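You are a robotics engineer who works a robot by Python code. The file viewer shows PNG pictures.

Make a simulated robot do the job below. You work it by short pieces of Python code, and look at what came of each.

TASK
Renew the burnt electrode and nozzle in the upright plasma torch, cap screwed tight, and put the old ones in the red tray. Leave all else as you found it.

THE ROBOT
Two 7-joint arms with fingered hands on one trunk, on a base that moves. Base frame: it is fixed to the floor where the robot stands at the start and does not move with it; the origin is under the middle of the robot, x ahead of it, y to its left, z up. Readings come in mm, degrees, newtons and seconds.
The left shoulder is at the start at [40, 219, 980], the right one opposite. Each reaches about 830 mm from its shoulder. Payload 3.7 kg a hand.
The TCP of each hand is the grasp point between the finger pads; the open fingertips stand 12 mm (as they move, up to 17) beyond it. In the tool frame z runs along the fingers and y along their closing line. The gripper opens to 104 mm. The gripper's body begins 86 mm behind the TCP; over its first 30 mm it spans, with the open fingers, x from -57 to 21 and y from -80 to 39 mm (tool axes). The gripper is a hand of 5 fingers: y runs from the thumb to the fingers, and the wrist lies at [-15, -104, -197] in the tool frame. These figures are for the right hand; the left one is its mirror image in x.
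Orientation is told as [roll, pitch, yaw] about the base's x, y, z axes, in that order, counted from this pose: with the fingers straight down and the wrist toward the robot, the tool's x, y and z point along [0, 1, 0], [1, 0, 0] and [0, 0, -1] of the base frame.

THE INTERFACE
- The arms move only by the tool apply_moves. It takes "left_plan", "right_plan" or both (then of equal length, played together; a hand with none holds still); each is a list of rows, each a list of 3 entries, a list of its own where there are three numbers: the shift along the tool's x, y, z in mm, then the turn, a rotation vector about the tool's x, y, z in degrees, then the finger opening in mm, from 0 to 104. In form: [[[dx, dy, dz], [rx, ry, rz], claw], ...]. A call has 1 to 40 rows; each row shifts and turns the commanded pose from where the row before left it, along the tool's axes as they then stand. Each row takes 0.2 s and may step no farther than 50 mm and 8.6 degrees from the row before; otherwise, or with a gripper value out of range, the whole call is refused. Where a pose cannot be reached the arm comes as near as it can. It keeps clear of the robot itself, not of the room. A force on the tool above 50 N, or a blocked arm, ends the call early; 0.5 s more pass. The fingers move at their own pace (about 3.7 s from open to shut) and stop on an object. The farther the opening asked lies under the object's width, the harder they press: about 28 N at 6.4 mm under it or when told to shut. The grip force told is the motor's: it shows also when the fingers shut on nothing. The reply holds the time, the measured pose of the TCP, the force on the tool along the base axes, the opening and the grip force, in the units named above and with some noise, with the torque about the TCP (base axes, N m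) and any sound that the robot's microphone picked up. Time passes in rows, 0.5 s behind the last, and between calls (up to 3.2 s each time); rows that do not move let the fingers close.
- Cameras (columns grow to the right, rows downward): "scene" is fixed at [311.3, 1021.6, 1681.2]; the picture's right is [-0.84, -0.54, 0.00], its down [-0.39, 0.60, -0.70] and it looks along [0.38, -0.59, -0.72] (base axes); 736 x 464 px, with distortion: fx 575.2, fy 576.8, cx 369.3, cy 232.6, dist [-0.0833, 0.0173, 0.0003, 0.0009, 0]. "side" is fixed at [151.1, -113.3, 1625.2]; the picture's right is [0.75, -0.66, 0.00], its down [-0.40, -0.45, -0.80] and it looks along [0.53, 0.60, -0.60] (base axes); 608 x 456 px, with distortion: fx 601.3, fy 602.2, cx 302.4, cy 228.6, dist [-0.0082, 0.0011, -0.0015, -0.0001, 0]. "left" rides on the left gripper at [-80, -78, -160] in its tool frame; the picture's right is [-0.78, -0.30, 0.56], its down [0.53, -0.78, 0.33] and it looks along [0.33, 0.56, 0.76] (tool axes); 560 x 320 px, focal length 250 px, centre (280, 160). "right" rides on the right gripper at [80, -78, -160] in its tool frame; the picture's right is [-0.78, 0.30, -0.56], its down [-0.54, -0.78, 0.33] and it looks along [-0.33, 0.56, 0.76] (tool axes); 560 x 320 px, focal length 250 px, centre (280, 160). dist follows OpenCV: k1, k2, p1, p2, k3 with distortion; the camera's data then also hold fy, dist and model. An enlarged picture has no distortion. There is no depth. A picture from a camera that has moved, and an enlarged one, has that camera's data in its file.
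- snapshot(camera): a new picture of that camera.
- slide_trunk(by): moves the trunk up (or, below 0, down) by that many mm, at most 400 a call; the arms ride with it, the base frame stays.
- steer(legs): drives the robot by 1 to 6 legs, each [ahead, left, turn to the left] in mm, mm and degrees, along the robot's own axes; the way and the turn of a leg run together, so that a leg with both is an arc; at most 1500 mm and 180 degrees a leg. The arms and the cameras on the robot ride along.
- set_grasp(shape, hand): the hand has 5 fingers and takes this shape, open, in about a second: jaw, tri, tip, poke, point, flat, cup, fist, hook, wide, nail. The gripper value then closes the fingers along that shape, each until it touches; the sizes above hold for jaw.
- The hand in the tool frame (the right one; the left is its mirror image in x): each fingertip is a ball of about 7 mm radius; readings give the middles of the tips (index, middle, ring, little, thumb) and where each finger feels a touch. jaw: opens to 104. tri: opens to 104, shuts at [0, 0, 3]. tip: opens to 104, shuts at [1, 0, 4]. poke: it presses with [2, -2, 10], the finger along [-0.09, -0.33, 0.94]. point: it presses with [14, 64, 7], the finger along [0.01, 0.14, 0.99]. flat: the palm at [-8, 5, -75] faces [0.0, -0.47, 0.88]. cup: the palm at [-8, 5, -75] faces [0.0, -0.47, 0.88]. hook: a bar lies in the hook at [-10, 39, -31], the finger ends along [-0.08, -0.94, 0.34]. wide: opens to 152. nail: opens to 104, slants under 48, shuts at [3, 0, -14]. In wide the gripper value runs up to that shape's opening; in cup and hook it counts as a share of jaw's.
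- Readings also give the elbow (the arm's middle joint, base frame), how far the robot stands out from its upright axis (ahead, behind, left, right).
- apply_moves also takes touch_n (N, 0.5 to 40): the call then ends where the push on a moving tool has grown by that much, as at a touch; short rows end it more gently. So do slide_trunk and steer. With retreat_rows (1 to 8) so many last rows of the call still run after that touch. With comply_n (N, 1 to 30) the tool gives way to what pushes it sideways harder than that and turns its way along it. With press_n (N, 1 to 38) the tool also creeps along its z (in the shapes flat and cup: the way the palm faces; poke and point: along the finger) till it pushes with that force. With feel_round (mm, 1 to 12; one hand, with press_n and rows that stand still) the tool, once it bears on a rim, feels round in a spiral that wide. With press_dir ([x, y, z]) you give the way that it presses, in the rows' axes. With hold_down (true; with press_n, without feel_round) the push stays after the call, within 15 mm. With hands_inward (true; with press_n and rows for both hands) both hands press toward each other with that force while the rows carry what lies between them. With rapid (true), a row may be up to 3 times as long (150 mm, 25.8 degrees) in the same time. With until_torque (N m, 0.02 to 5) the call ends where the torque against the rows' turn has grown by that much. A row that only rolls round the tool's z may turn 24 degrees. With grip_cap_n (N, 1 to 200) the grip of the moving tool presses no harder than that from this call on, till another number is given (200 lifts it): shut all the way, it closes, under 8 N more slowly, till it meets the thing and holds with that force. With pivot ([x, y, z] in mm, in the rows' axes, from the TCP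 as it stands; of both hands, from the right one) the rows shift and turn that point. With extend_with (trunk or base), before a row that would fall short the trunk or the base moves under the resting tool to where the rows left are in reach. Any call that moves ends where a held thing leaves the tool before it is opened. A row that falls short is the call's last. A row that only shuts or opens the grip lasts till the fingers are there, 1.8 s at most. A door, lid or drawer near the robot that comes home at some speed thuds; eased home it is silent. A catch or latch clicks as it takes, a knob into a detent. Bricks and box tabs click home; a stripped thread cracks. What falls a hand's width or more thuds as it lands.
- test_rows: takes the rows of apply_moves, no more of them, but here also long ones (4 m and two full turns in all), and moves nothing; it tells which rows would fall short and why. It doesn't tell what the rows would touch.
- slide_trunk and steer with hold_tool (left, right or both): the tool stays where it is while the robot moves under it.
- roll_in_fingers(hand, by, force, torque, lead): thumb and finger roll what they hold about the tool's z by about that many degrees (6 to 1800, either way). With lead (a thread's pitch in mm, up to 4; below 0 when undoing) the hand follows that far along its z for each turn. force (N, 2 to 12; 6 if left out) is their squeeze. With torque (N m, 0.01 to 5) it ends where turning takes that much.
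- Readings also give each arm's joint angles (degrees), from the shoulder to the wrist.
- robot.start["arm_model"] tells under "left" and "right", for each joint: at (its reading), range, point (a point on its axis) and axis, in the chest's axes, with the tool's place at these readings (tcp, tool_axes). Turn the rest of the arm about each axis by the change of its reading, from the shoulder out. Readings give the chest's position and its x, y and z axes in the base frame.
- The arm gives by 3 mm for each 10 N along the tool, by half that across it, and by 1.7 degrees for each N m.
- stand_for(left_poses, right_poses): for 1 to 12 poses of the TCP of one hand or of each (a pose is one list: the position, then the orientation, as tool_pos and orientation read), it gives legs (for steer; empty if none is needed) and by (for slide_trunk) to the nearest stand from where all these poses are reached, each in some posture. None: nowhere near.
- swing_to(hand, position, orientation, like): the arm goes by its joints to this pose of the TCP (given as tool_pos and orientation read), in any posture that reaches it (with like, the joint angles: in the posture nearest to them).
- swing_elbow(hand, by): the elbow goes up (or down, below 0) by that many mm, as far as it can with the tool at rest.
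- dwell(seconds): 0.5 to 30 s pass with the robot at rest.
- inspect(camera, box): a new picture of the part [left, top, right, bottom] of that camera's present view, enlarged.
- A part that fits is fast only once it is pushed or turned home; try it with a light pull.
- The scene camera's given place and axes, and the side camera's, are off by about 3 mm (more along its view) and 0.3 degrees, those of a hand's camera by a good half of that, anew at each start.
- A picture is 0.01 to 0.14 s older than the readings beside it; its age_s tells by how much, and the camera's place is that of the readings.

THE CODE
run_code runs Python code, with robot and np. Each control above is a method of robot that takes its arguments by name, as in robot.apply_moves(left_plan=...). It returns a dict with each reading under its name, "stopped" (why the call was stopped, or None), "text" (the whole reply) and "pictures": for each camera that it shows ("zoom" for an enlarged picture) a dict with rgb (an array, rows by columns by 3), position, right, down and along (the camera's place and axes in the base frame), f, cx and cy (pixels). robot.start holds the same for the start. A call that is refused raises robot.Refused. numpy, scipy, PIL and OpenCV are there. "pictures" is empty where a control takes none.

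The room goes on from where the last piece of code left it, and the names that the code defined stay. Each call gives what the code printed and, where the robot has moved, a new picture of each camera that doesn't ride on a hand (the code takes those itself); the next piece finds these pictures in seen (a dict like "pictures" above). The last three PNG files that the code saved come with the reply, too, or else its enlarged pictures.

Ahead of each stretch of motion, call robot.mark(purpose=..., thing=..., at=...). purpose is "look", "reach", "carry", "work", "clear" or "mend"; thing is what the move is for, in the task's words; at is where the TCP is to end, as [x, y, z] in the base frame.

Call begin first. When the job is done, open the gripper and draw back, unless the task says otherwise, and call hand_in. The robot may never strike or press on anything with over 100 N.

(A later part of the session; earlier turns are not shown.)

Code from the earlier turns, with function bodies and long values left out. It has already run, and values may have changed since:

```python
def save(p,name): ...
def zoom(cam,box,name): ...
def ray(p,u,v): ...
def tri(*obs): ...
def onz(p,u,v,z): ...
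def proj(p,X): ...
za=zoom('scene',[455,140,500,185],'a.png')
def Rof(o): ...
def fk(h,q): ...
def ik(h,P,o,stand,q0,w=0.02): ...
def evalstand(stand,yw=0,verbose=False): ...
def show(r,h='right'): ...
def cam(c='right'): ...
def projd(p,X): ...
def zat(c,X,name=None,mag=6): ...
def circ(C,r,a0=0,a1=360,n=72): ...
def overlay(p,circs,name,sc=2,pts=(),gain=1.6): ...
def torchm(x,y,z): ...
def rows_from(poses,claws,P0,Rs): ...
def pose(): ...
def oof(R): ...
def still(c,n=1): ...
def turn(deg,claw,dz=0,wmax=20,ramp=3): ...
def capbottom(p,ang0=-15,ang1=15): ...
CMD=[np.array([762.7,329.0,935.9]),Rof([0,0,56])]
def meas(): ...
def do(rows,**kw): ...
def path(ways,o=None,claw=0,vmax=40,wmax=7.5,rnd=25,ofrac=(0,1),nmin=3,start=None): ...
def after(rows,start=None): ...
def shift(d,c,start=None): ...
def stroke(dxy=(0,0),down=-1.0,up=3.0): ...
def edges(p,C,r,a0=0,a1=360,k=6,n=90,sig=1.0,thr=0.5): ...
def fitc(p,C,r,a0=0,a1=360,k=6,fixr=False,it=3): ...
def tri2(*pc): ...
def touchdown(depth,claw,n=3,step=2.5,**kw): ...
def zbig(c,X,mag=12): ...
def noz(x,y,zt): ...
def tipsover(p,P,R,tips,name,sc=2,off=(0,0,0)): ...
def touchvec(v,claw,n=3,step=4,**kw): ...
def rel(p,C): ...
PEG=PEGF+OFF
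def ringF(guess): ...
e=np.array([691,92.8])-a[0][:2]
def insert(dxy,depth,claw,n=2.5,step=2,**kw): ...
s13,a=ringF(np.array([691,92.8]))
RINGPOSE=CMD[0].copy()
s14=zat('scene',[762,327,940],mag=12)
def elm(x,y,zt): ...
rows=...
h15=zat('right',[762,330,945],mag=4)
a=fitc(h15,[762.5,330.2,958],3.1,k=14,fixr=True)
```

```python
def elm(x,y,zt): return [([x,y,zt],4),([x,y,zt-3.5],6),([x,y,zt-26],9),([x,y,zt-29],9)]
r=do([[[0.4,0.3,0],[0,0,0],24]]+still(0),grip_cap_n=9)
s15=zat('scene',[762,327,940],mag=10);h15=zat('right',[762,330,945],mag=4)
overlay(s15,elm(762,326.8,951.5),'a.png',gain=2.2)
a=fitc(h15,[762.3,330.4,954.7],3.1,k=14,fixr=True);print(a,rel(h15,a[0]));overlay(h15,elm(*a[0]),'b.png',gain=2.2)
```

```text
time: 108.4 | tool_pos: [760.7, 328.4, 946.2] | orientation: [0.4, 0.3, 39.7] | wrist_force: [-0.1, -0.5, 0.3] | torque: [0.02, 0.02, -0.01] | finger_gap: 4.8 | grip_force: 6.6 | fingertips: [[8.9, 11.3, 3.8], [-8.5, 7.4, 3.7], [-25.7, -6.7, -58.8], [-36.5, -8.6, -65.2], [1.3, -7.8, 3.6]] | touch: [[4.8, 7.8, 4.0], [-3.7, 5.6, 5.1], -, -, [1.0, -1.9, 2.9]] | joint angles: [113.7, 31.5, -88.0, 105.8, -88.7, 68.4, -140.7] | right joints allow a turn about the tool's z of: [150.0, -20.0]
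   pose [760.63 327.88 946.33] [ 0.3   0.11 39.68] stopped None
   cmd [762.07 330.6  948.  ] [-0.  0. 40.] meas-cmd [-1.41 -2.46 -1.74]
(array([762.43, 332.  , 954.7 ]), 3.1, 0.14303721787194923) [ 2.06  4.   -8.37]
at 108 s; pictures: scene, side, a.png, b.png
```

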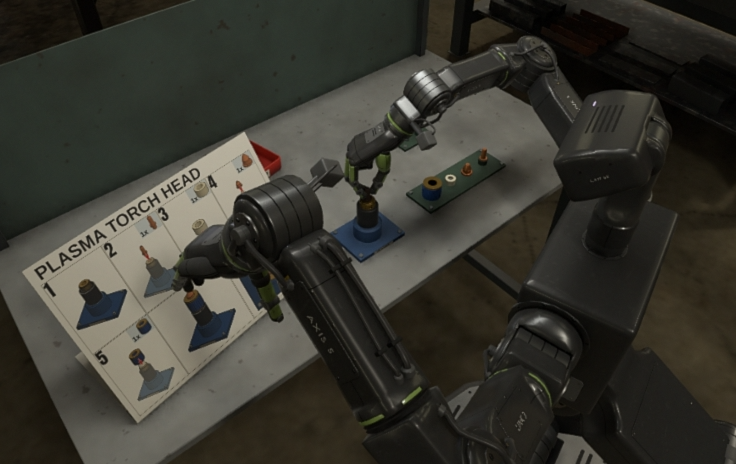

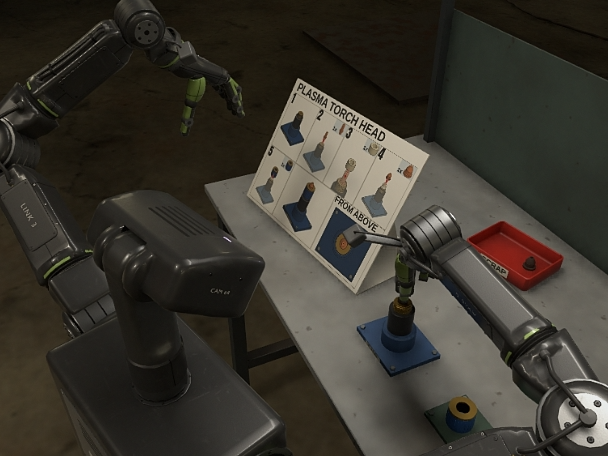

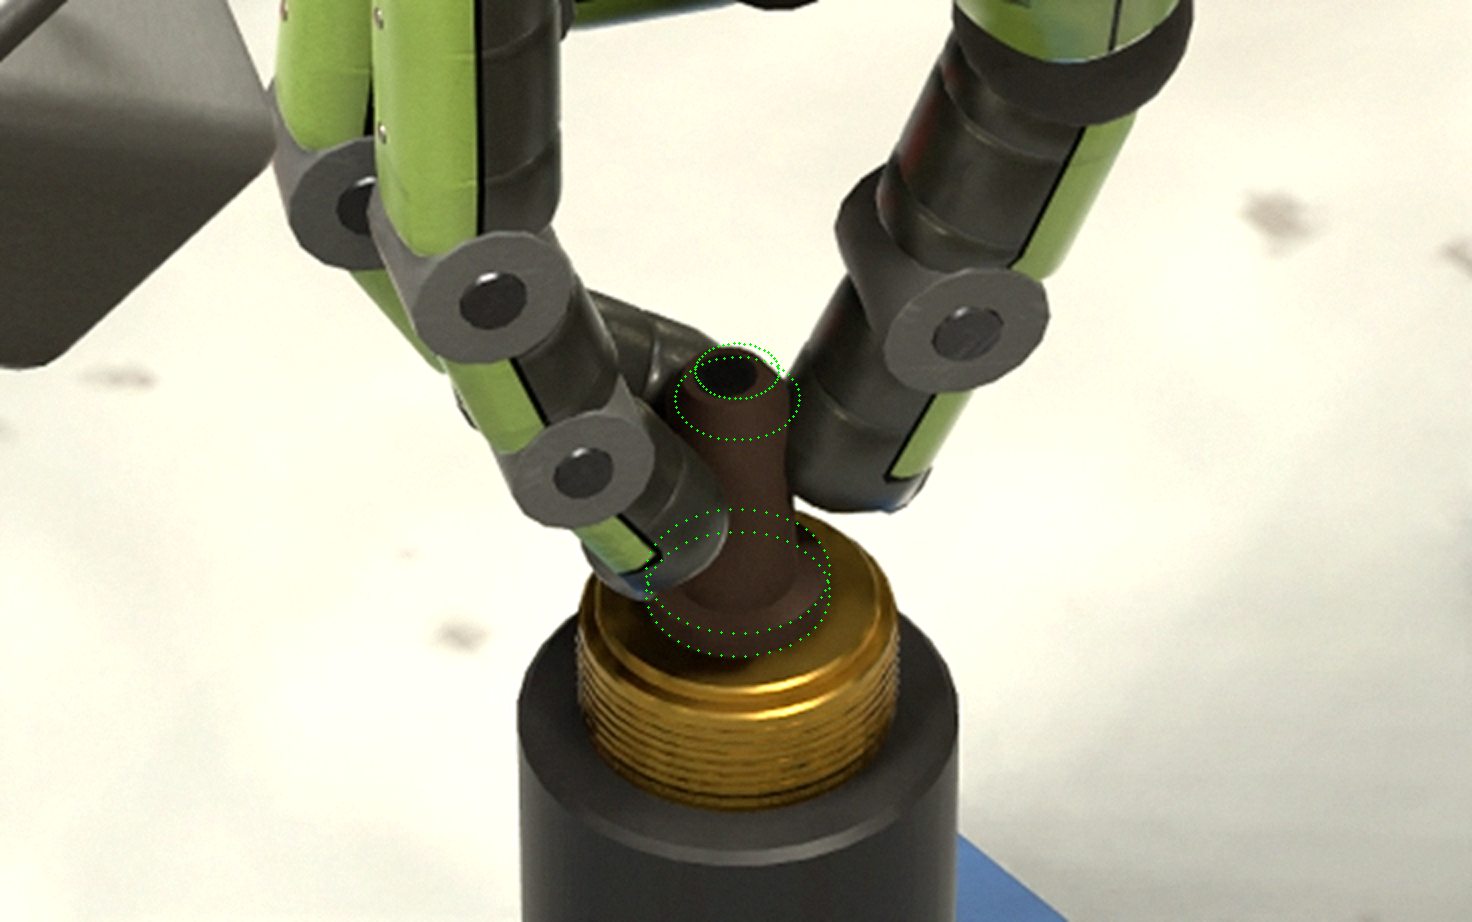

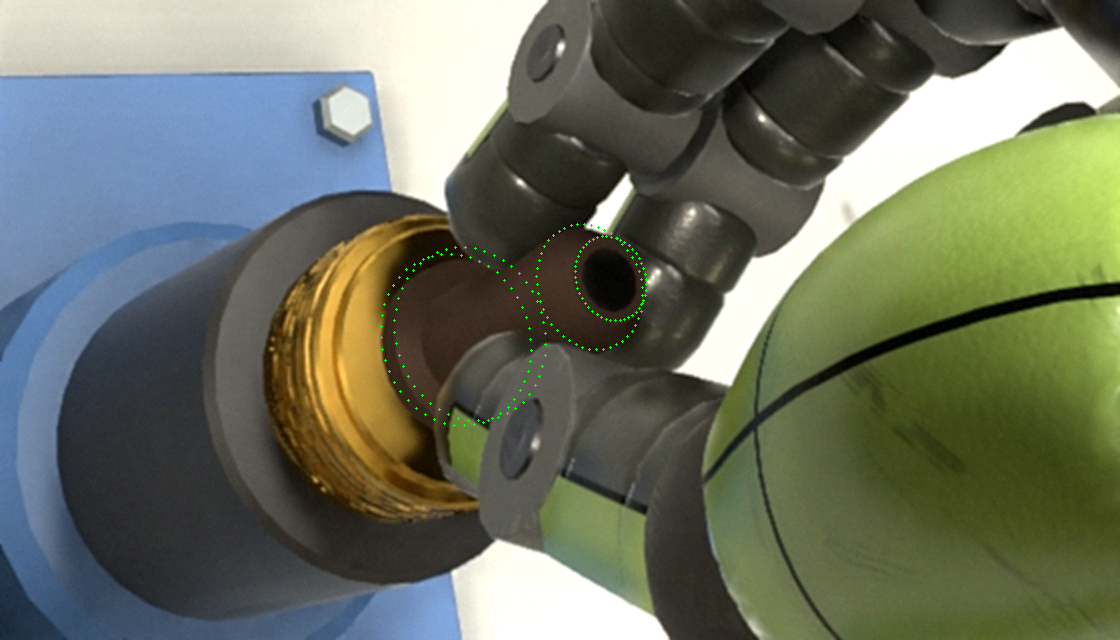

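```python
robot.mark(purpose='carry',thing='burnt electrode',at=[1112,335,850])
r=do([[[0.3,0.5,-2],[0,0,0],0]]+[[[0,0,-d],[0,0,0],0] for d in (3,4,5,5,5,5,5)],touch_n=7)
s16=zat('scene',[762,327,945],'a.png',mag=10);h16=zat('right',[762,330,955],'b.png',mag=4)
```

```text
time: 110.4 | tool_pos: [762.0, 331.0, 980.7] | orientation: [0.4, 0.3, 39.7] | wrist_force: [-0.3, 1.0, -0.8] | torque: [-0.04, 0.01, 0.02] | finger_gap: 3.4 | grip_force: 6.4 | fingertips: [[8.9, 11.3, 3.8], [-8.5, 7.4, 3.7], [-25.2, -5.0, -64.9], [-36.7, -4.4, -69.9], [-0.2, -7.1, 3.0]] | touch: [[5.4, 6.9, 3.8], [-4.0, 6.0, 3.9], -, -, [1.2, -3.4, 3.4]] | joint angles: [116.2, 30.1, -85.5, 101.6, -84.9, 71.7, -143.3] | right joints allow a turn about the tool's z of: [140.0, -20.0]
   pose [762.   329.53 980.68] [ 0.28  0.24 39.74] stopped None
   cmd [762.26 331.15 982.  ] [-0.  0. 40.] meas-cmd [-0.26 -0.89 -1.31]
at 110 s; pictures: scene, side, a.png, b.png
```

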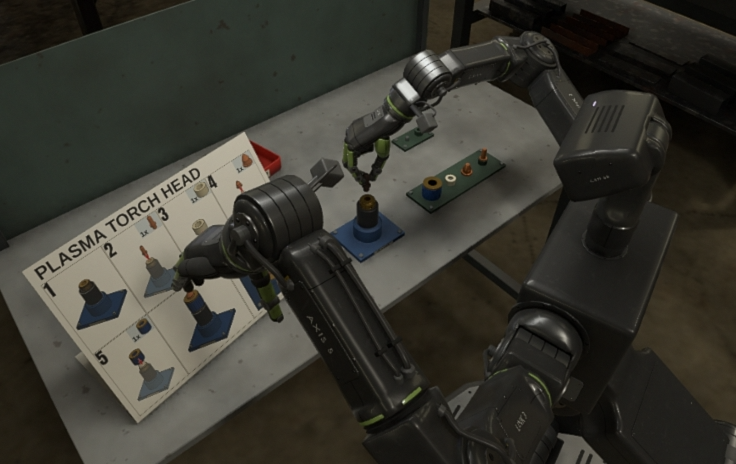

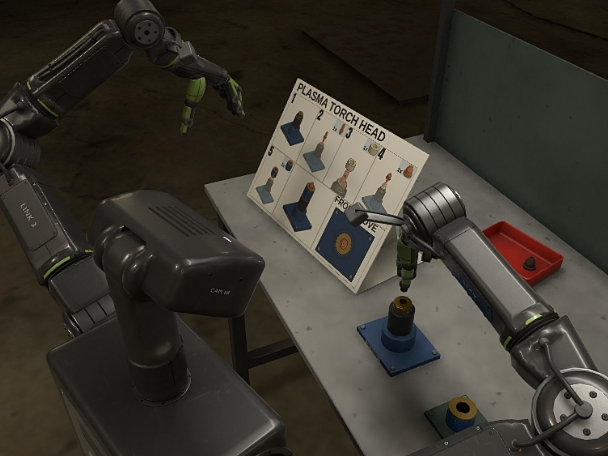

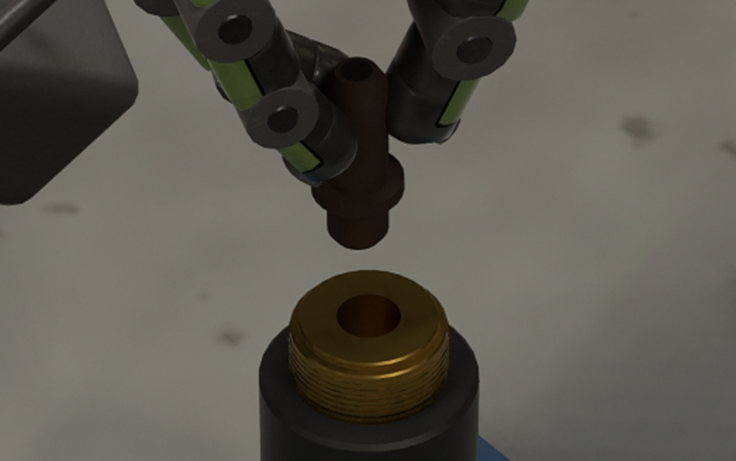

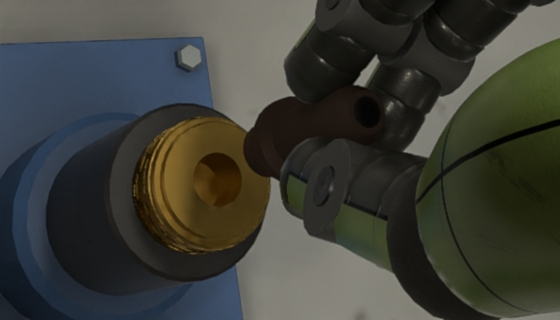

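```python
d16=zat('side',[762,327,940],mag=12)
rows=path([[772,331,995],[1070,330,965],[1106,330,874]],[0,-29,14],claw=0,ofrac=(0.03,0.8),rnd=[8,60])
t=robot.test_rows(right_plan=rows+shift([0,0,-26],0,after(rows)))['text'];print(t[:200])
if t.startswith('every'):
    r=do(rows)
    h17=zat('right',[1110,320,845],'a.png',mag=2)
    r=touchvec([0,0,-25],0,n=2,step=4)
    h17=zat('right',[1110,320,845],'b.png',mag=2)
s17=zat('scene',[762,327,925],mag=12);d17=zat('side',[762,327,925],mag=12)
a=fitc(s17,[762,327,922.5],6.25);b=fitc(d17,[762,327,922.5],6.25);print(a,b,tri2((s17,a[0]),(d17,b[0])))
overlay(d17,[b[:2]],'c.png',sc=1)
```

```text
every row is in reach
right fingertips at the last pose, as now bent (base frame): [[1114.0, 339.0, 848.0], [1116.0, 322.0, 846.0], [1076.0, 294.0, 901.0], [1077.0, 282.0, 905.0], [1100.0, 326.0, 840.
time: 114.1 | tool_pos: [1106.1, 328.4, 871.7] | orientation: [0.1, -28.6, 13.8] | wrist_force: [0.5, -0.7, -0.7] | torque: [0.0, 0.02, 0.05] | finger_gap: 3.1 | grip_force: 6.3 | fingertips: [[7.7, 10.6, 4.0], [-9.0, 7.7, 3.8], [-25.2, -5.0, -64.9], [-36.7, -4.4, -69.9], [-0.2, -7.1, 3.0]] | touch: [[4.7, 6.6, 4.7], [-4.4, 6.2, 4.0], -, -, [0.2, -3.9, 2.8]] | joint angles: [92.7, 0.8, -94.7, 31.5, -117.5, 29.0, -143.4] | right joints allow a turn about the tool's z of: [30.0, 0.0]
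   pose [1106.13  328.76  872.76] [  0.09 -28.76  13.77] stopped None
   cmd [1106.  330.  874.] [  0. -29.  14.] meas-cmd [ 0.11 -1.42 -1.77]
time: 116.0 | tool_pos: [1103.8, 329.1, 854.1] | orientation: [0.0, -28.8, 13.7] | wrist_force: [0.1, 0.4, 0.3] | torque: [0.01, 0.01, -0.01] | finger_gap: 3.2 | grip_force: 7.8 | fingertips: [[7.7, 10.6, 4.0], [-9.0, 7.7, 3.8], [-25.2, -5.0, -64.9], [-36.7, -4.4, -69.9], [-0.2, -7.1, 3.0]] | touch: [[4.4, 6.6, 3.8], [-4.9, 6.0, 4.6], -, -, [-0.5, -2.8, 2.9]] | joint angles: [91.4, 1.6, -96.0, 33.3, -120.7, 28.0, -139.4] | right joints allow a turn about the tool's z of: [30.0, 0.0] | stopped in row 7 (right hand): the force on the tool changed by as much as was asked; the commanded pose now lies on the row's line, as far along as the tool got
   pose [1103.66  330.08  855.2 ] [  0.05 -28.91  13.72] stopped stopped in row 7 (right hand): the force on the tool changed by as much as was asked; the commanded pose now lies on the row's line, as far along as the tool got
   cmd [1103.73  329.59  854.65] [  0.02 -28.86  13.71] meas-cmd [0. 0. 0.]
(array([762.1 , 326.91, 922.5 ]), np.float64(6.266720577006223), 0.015986283913892674) (array([761.23, 326.55, 922.5 ]), np.float64(6.30113469213773), 0.014169131944435698) (array([761.96, 326.84, 922.15]), [0.32, 0.32])
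at 116 s; pictures: scene, side, a.png, b.png, c.png
```

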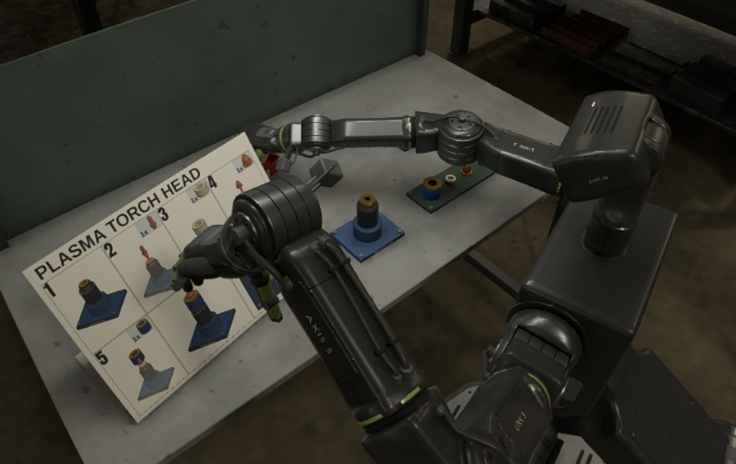

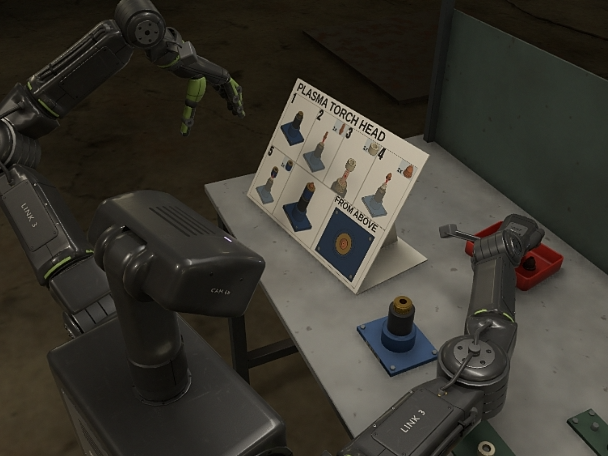

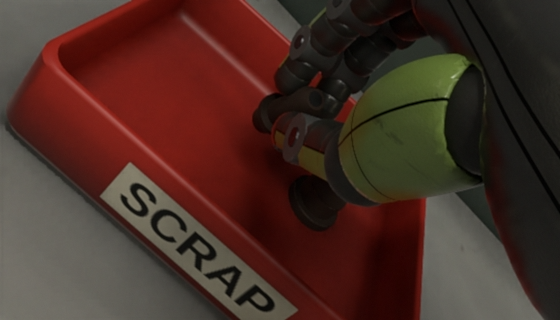

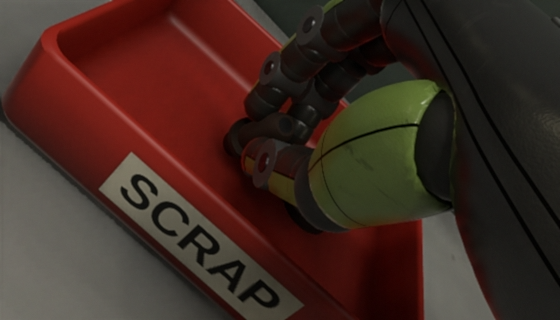

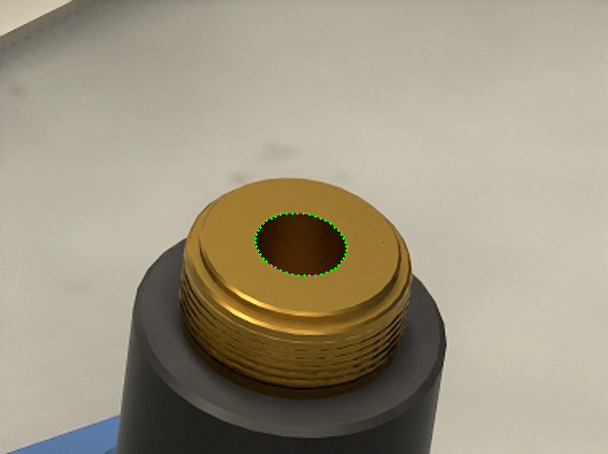

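```python
BOREF=np.array([761.96,326.84,922.15])
robot.mark(purpose='clear',thing='burnt electrode',at=[1100,330,905])
rows=[[[0,2,-0.5],[0,0,0],24],[[0,2.5,-0.5],[0,0,0],24],[[0,2,-1],[0,0,0],24]]+still(24)
rows+=shift([-3,0,6],24)+shift([-6,0,12],24)+shift([-6,-2,22],24)
r=do(rows)
h18=zat('right',[1110,320,840],'c.png',mag=2)
for z in (850,851.5,853): print('nozzle',fitc(za,onz(za,266,249,z),4.5,k=4))
for z in (866,868,870): print('electrode',fitc(za,onz(za,441,91,z),4.2,k=4))
for L in (60,115,170): print(np.array([708.46,150.1])+L*np.array([-0.289,-0.957]))
```

```text
time: 117.8 | tool_pos: [1095.7, 327.4, 900.6] | orientation: [-0.1, -28.8, 13.7] | wrist_force: [0.4, 0.1, 0.9] | torque: [-0.01, 0.03, 0.04] | finger_gap: 24.0 | grip_force: 0.1 | fingertips: [[9.3, 18.5, 3.7], [-9.3, 18.8, 3.7], [-24.8, -7.8, -54.2], [-35.9, -7.8, -62.0], [0.1, -19.8, 3.5]] | joint angles: [95.9, 3.9, -95.2, 38.2, -118.9, 32.5, -139.5] | right joints allow a turn about the tool's z of: [40.0, 0.0]
   pose [1096.19  327.03  899.64] [  0.12 -28.8   13.62] stopped None
   cmd [1095.58  329.14  899.55] [  0. -29.  14.] meas-cmd [ 0.28 -1.81  0.61]
nozzle (array([675.71,  38.76, 850.  ]), np.float64(4.534048208893933), 0.020631075706375235)
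nozzle (array([675.06,  40.53, 851.5 ]), np.float64(4.527903841908699), 0.019171606199230418)
nozzle (array([674.4,  42.3, 853. ]), np.float64(4.51730523129202), 0.02170225977584206)
electrode (array([660.15, -15.08, 866.  ]), np.float64(4.198600981258031), 0.02591517068401661)
electrode (array([659.3 , -12.54, 868.  ]), np.float64(4.188036051388521), 0.025864828078183244)
electrode (array([658.44, -10.  , 870.  ]), np.float64(4.177252336999596), 0.024208919299852028)
[691.12  92.68]
[675.23  40.05]
[659.33 -12.59]
at 118 s; pictures: scene, side, c.png
```

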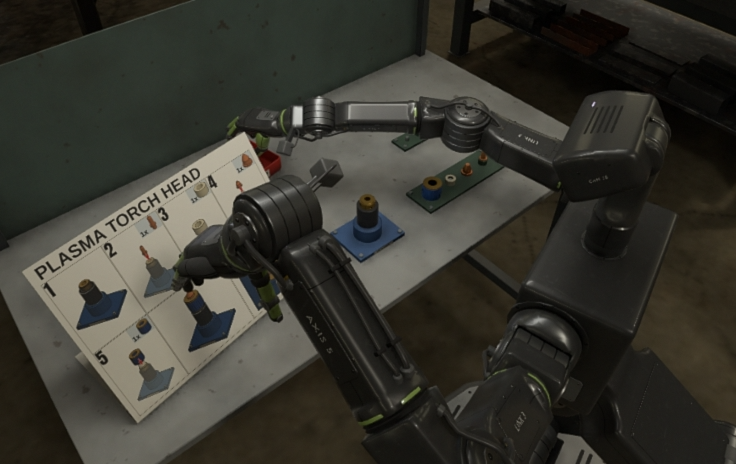

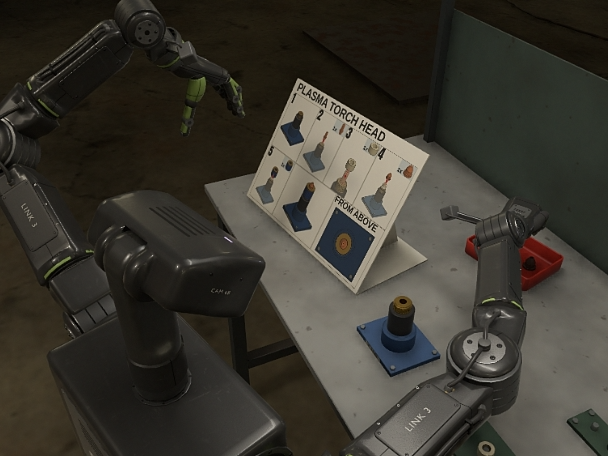

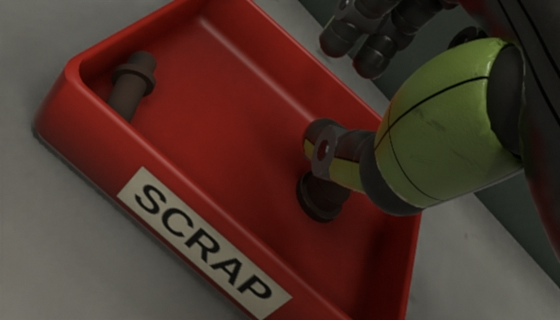

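```python
robot.mark(purpose='reach',thing='new electrode',at=[656,-9,863])
rows=path([[1050,310,955],[657,-7.6,945],[657,-7.6,863]],[0,0,10],claw=26,ofrac=(0.03,0.7),rnd=[35,45])
for rw in rows: rw[2]=24
t=robot.test_rows(right_plan=rows)['text'];print(t[:300])
if t.startswith('every'):
    r=do(rows)
    s19=zat('scene',[659.3,-12.6,855],'a.png',mag=10);h19=zat('right',[659,-7.5,860],mag=4)
    a=fitc(h19,[659,-7.5,871.2],4.2,k=14,fixr=True);print(a,rel(h19,a[0]));overlay(h19,elm(*a[0]),'b.png',gain=1.5)
```

```text
every row is in reach
right fingertips at the last pose, as now bent (base frame): [[672.0, 4.0, 861.0], [675.0, -14.0, 861.0], [653.0, -34.0, 920.0], [653.0, -47.0, 927.0], [635.0, -12.0, 862.0]]
time: 123.1 | tool_pos: [656.5, -9.6, 865.1] | orientation: [0.1, 0.4, 9.7] | wrist_force: [-0.9, 0.2, 0.4] | torque: [0.0, -0.01, -0.05] | finger_gap: 24.0 | grip_force: 0.0 | fingertips: [[9.3, 18.5, 3.7], [-9.3, 18.8, 3.7], [-24.8, -7.8, -54.2], [-36.7, -8.9, -61.2], [0.1, -19.8, 3.5]] | joint angles: [114.0, 97.9, -92.7, 133.4, -94.1, 74.7, -152.5] | right joints allow a turn about the tool's z of: [330.0, -10.0]
   pose [656.92  -8.79 865.94] [0.12 0.29 9.72] stopped None
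   cmd [657.   -7.6 863. ] [-0. -0. 10.] meas-cmd [-0.29 -1.6   2.52]
(array([656.91,  -8.99, 871.2 ]), 4.2, 0.28017006252118337) [-0.18 -0.07 -5.26]
at 123 s; pictures: scene, side, a.png, b.png
```

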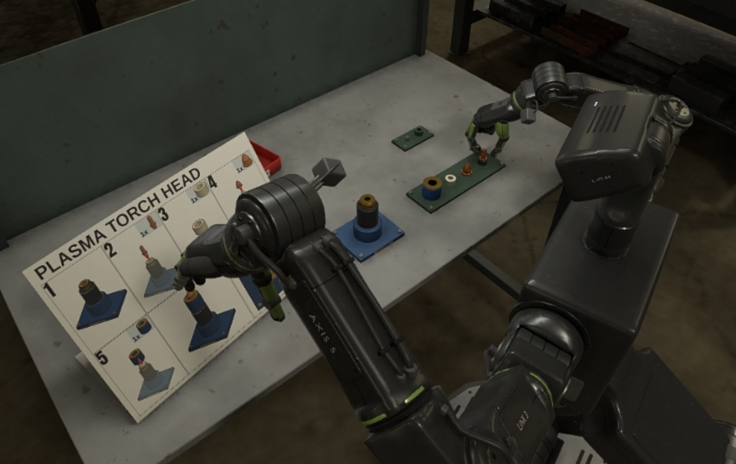

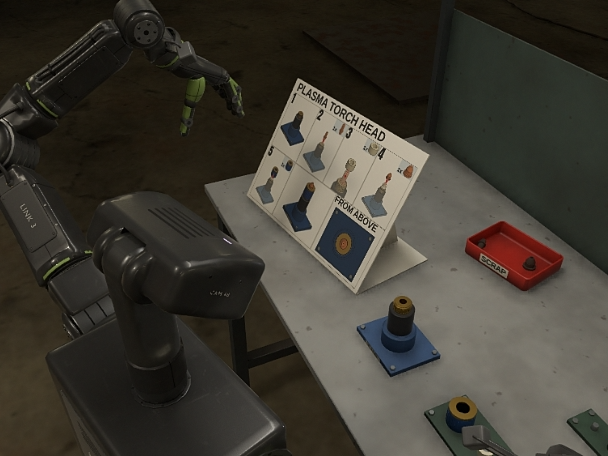

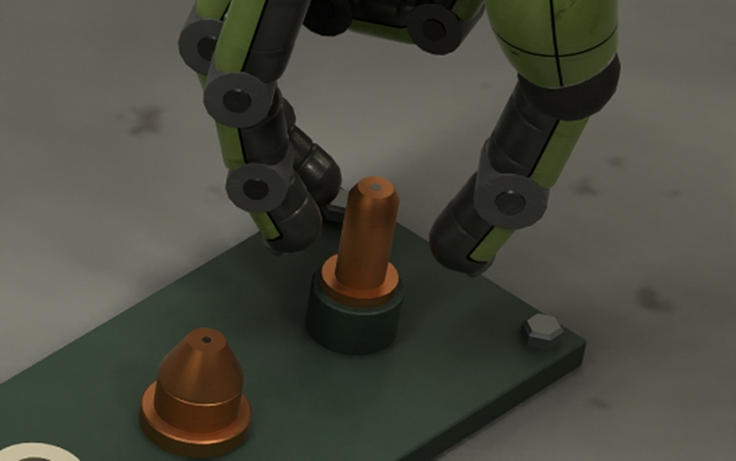

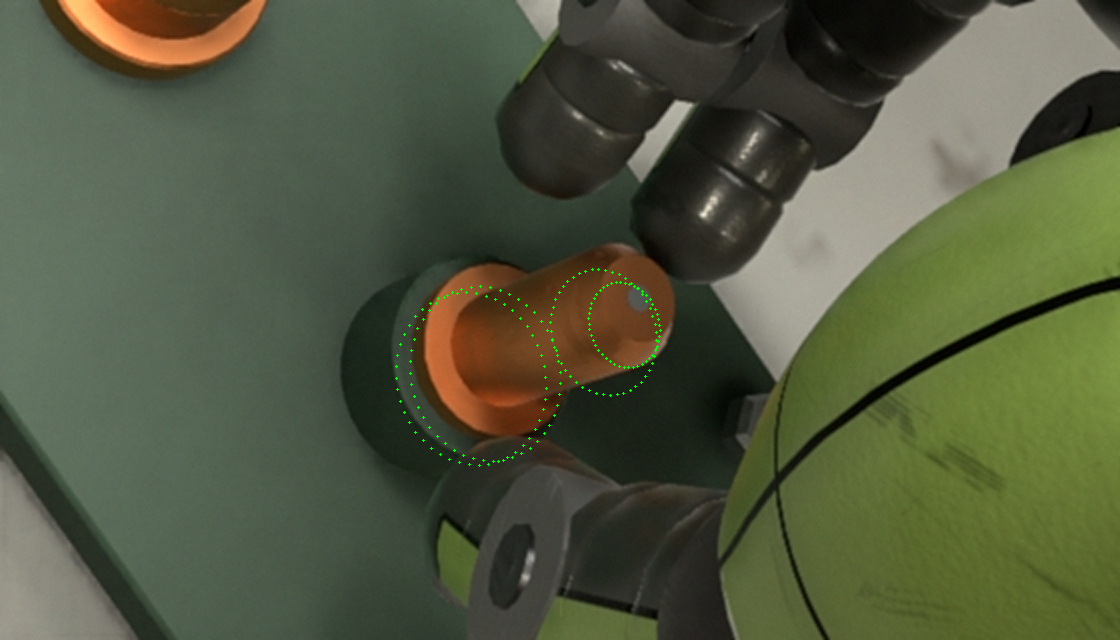

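```python
C=onz(h19,637/2-.25,298/2-.25,871.2);print(C,rel(h19,C))
b=fitc(h19,C-[0,0,26],9,-100,60,k=4,fixr=True);print(b,rel(h19,b[0]))
r=do(still(0),grip_cap_n=10)
s19=zat('scene',[659.3,-12.6,855],mag=10);h20=zat('right',[659,-7.5,860],mag=4)
overlay(s19,elm(659.3,-12.6,868),'a.png');overlay(h20,elm(*(C+h20['position']-h19['position'])),'b.png',gain=1.5)
```

```text
[659.98  -8.84 871.2 ] [-0.55  2.98 -5.28]
(array([660.01,  -8.93, 845.2 ]), 9, 0.026854899310546188) [-0.7   3.13 20.72]
time: 124.8 | tool_pos: [656.4, -9.6, 865.2] | orientation: [0.1, 0.4, 9.7] | wrist_force: [-0.2, -0.1, -0.2] | mean force: [-0.06, -0.08, 0.12] | torque: [0.0, -0.03, 0.0] | finger_gap: 3.3 | grip_force: 7.0 | fingertips: [[8.8, 9.6, 3.2], [-9.2, 8.8, 4.1], [-25.2, -7.1, -60.3], [-36.4, -8.5, -65.9], [1.2, -8.8, 4.0]] | touch: [[3.5, 6.3, 3.6], [-4.6, 6.1, 4.5], -, -, [0.5, -3.2, 3.2]] | joint angles: [114.0, 97.9, -92.7, 133.4, -94.1, 74.6, -152.5] | right joints allow a turn about the tool's z of: [330.0, -10.0]
   pose [656.83  -8.81 865.91] [0.11 0.26 9.72] stopped None
   cmd [657.   -7.6 863. ] [-0. -0. 10.] meas-cmd [-0.38 -1.61  2.55]
at 125 s; pictures: scene, side, a.png, b.png
```

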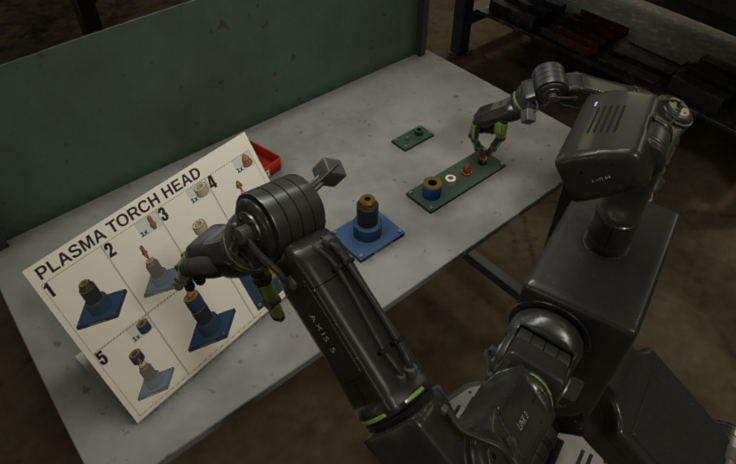

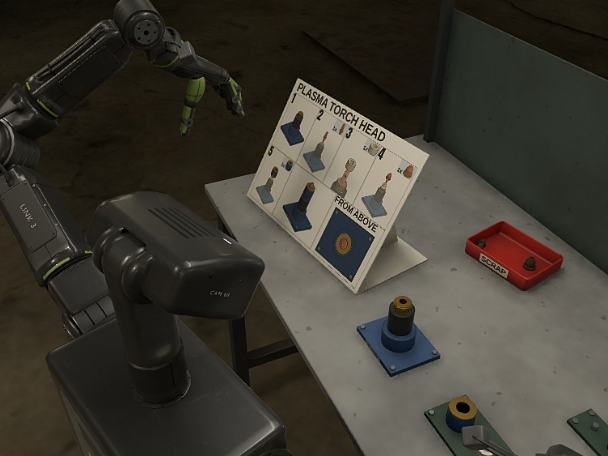

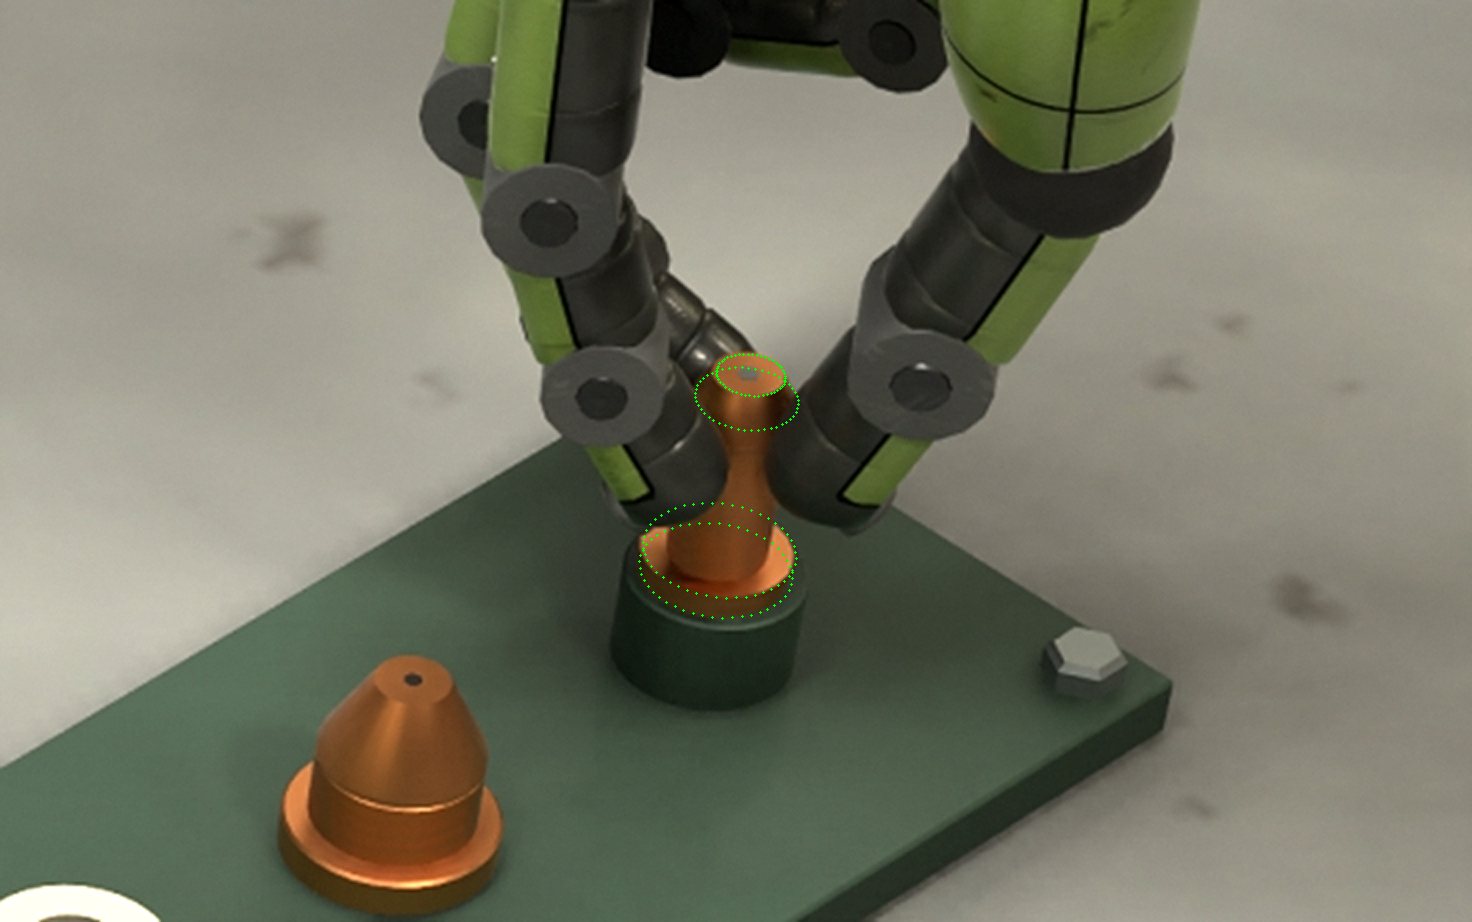

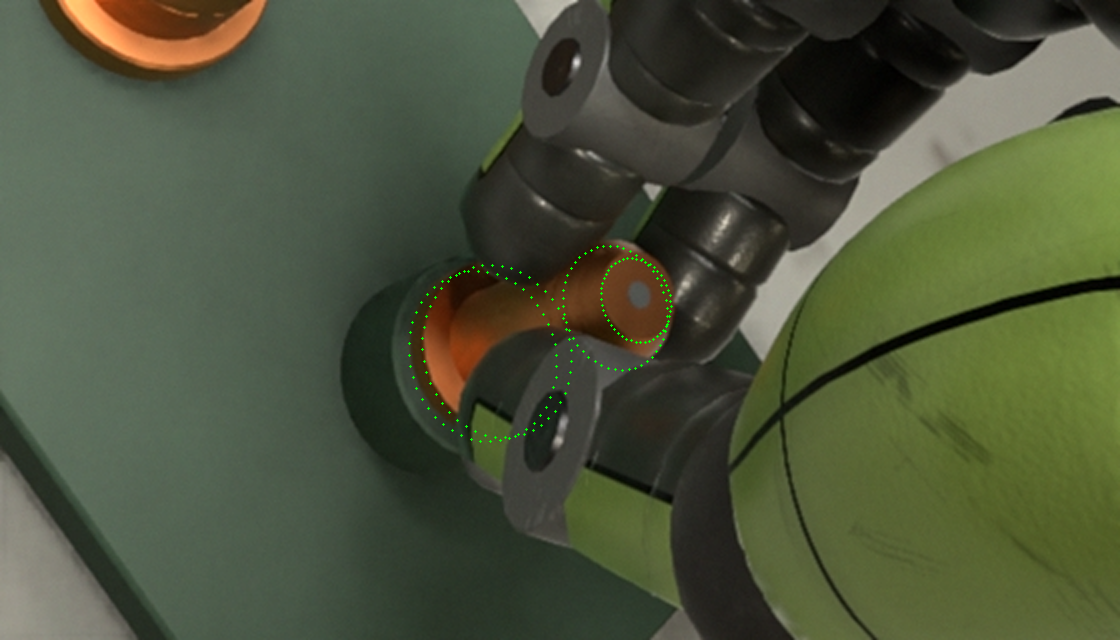

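```python
robot.mark(purpose='carry',thing='new electrode',at=[760,329,949])
r=do([[[0,0,-d],[0,0,0],0] for d in (2,3,4,5,5)],touch_n=6)
if not r['stopped']:
    rows=path([[657,-7.6,945],[760.7,330,1012],[760.7,330,969]],[0,0,40],claw=0,ofrac=(0.2,0.92),rnd=[30,21])
    t=robot.test_rows(right_plan=rows)['text'];print(t[:100])
    if t.startswith('every'): r=do(rows)
s21=zat('scene',[762,327,945],'a.png',mag=12);d21=zat('side',[762,327,940],'b.png',mag=12);h21=zat('right',[762,330,950],'c.png',mag=4)
```

```text
time: 126.2 | tool_pos: [655.8, -8.9, 883.4] | orientation: [0.1, 0.4, 9.7] | wrist_force: [-0.5, -0.3, -0.5] | torque: [-0.01, 0.0, 0.01] | finger_gap: 3.0 | grip_force: 7.2 | fingertips: [[9.4, 8.6, 3.8], [-9.2, 8.8, 4.1], [-24.9, -3.9, -66.1], [-37.4, -4.8, -70.2], [1.2, -8.8, 4.0]] | touch: [[3.6, 5.8, 4.2], [-5.2, 6.4, 5.3], -, -, [0.5, -3.2, 2.5]] | joint angles: [115.4, 96.5, -89.7, 132.1, -91.2, 77.9, -152.6] | right joints allow a turn about the tool's z of: [330.0, -10.0]
   pose [656.94  -9.57 884.26] [0.3  0.16 9.76] stopped None
   cmd [657.   -7.6 882. ] [-0. -0. 10.] meas-cmd [-0.63 -1.63  1.83]
every row is in reach
right fingertips at the last pose, as now bent (base frame): [[761.0, 340.0, 9
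time: 130.2 | tool_pos: [759.6, 328.6, 973.3] | orientation: [0.0, 0.1, 39.9] | wrist_force: [-0.5, -0.1, 0.0] | torque: [-0.02, -0.01, 0.02] | finger_gap: 1.3 | grip_force: 7.5 | fingertips: [[9.4, 8.6, 3.8], [-9.2, 8.8, 4.1], [-24.9, -3.9, -66.1], [-37.4, -4.8, -70.2], [0.1, -8.7, 3.5]] | touch: [[4.6, 6.7, 3.7], [-5.0, 6.2, 4.7], -, -, [-0.4, -3.6, 2.6]] | joint angles: [116.6, 30.8, -87.2, 103.0, -85.2, 70.0, -142.8] | right joints allow a turn about the tool's z of: [140.0, -20.0]
   pose [761.24 329.73 972.56] [ 0.18 -0.   39.89] stopped None
   cmd [760.7 330.  969. ] [ 0.  0. 40.] meas-cmd [-0.28 -0.84  3.93]
at 130 s; pictures: scene, side, a.png, b.png, c.png
```

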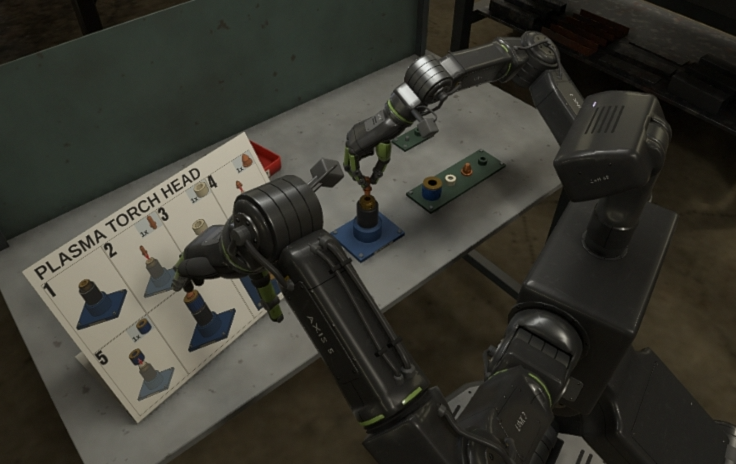

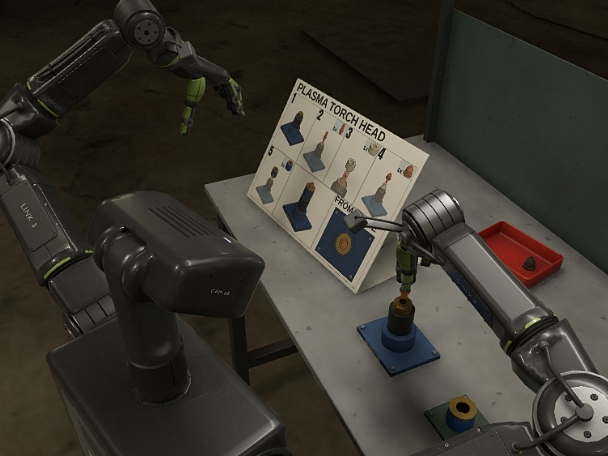

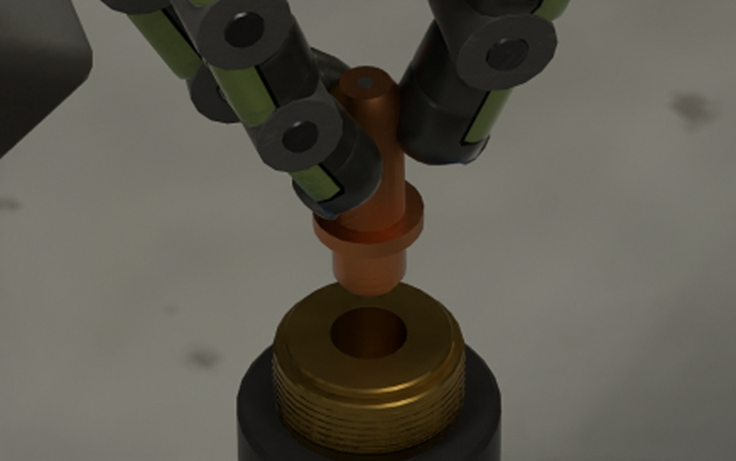

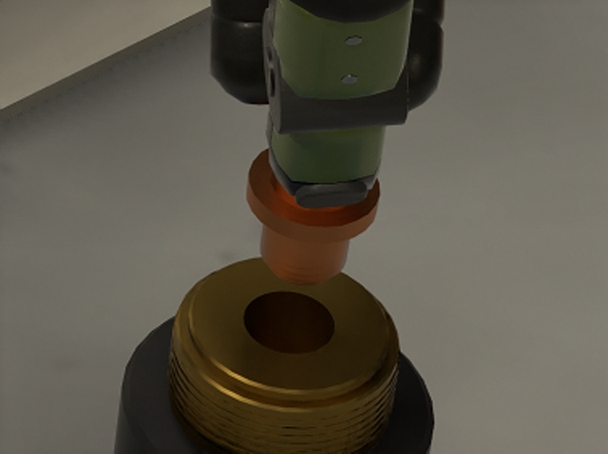

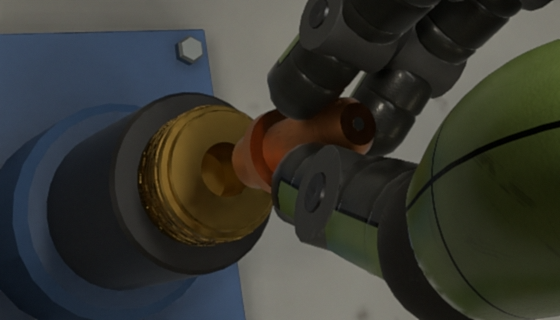

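```python
zf=973-3.2+5.3-29
a=fitc(s21,onz(s21,369,220,zf),9,-70,70,k=5,fixr=True);b=fitc(d21,onz(d21,312,200,zf),9,-70,70,k=5,fixr=True)
X,_=tri2((s21,a[0]),(d21,b[0]));print(a,b,X,_,X-BOREF)
m=[(X,9),(X-[0,0,8],6),(X-[0,0,11],4.8),(BOREF,6.28),(X+[0,0,29],4.2)]
overlay(s21,m,'a.png');overlay(d21,m,'b.png')
```

```text
(array([762.68, 326.14, 946.1 ]), 9, 0.03590807472807356) (array([761.91, 326.03, 946.1 ]), 9, 0.03066777297948331) [762.47 326.22 945.92] [0.29, 0.29] [ 0.51 -0.62 23.77]
at 130 s; pictures: a.png, b.png
```

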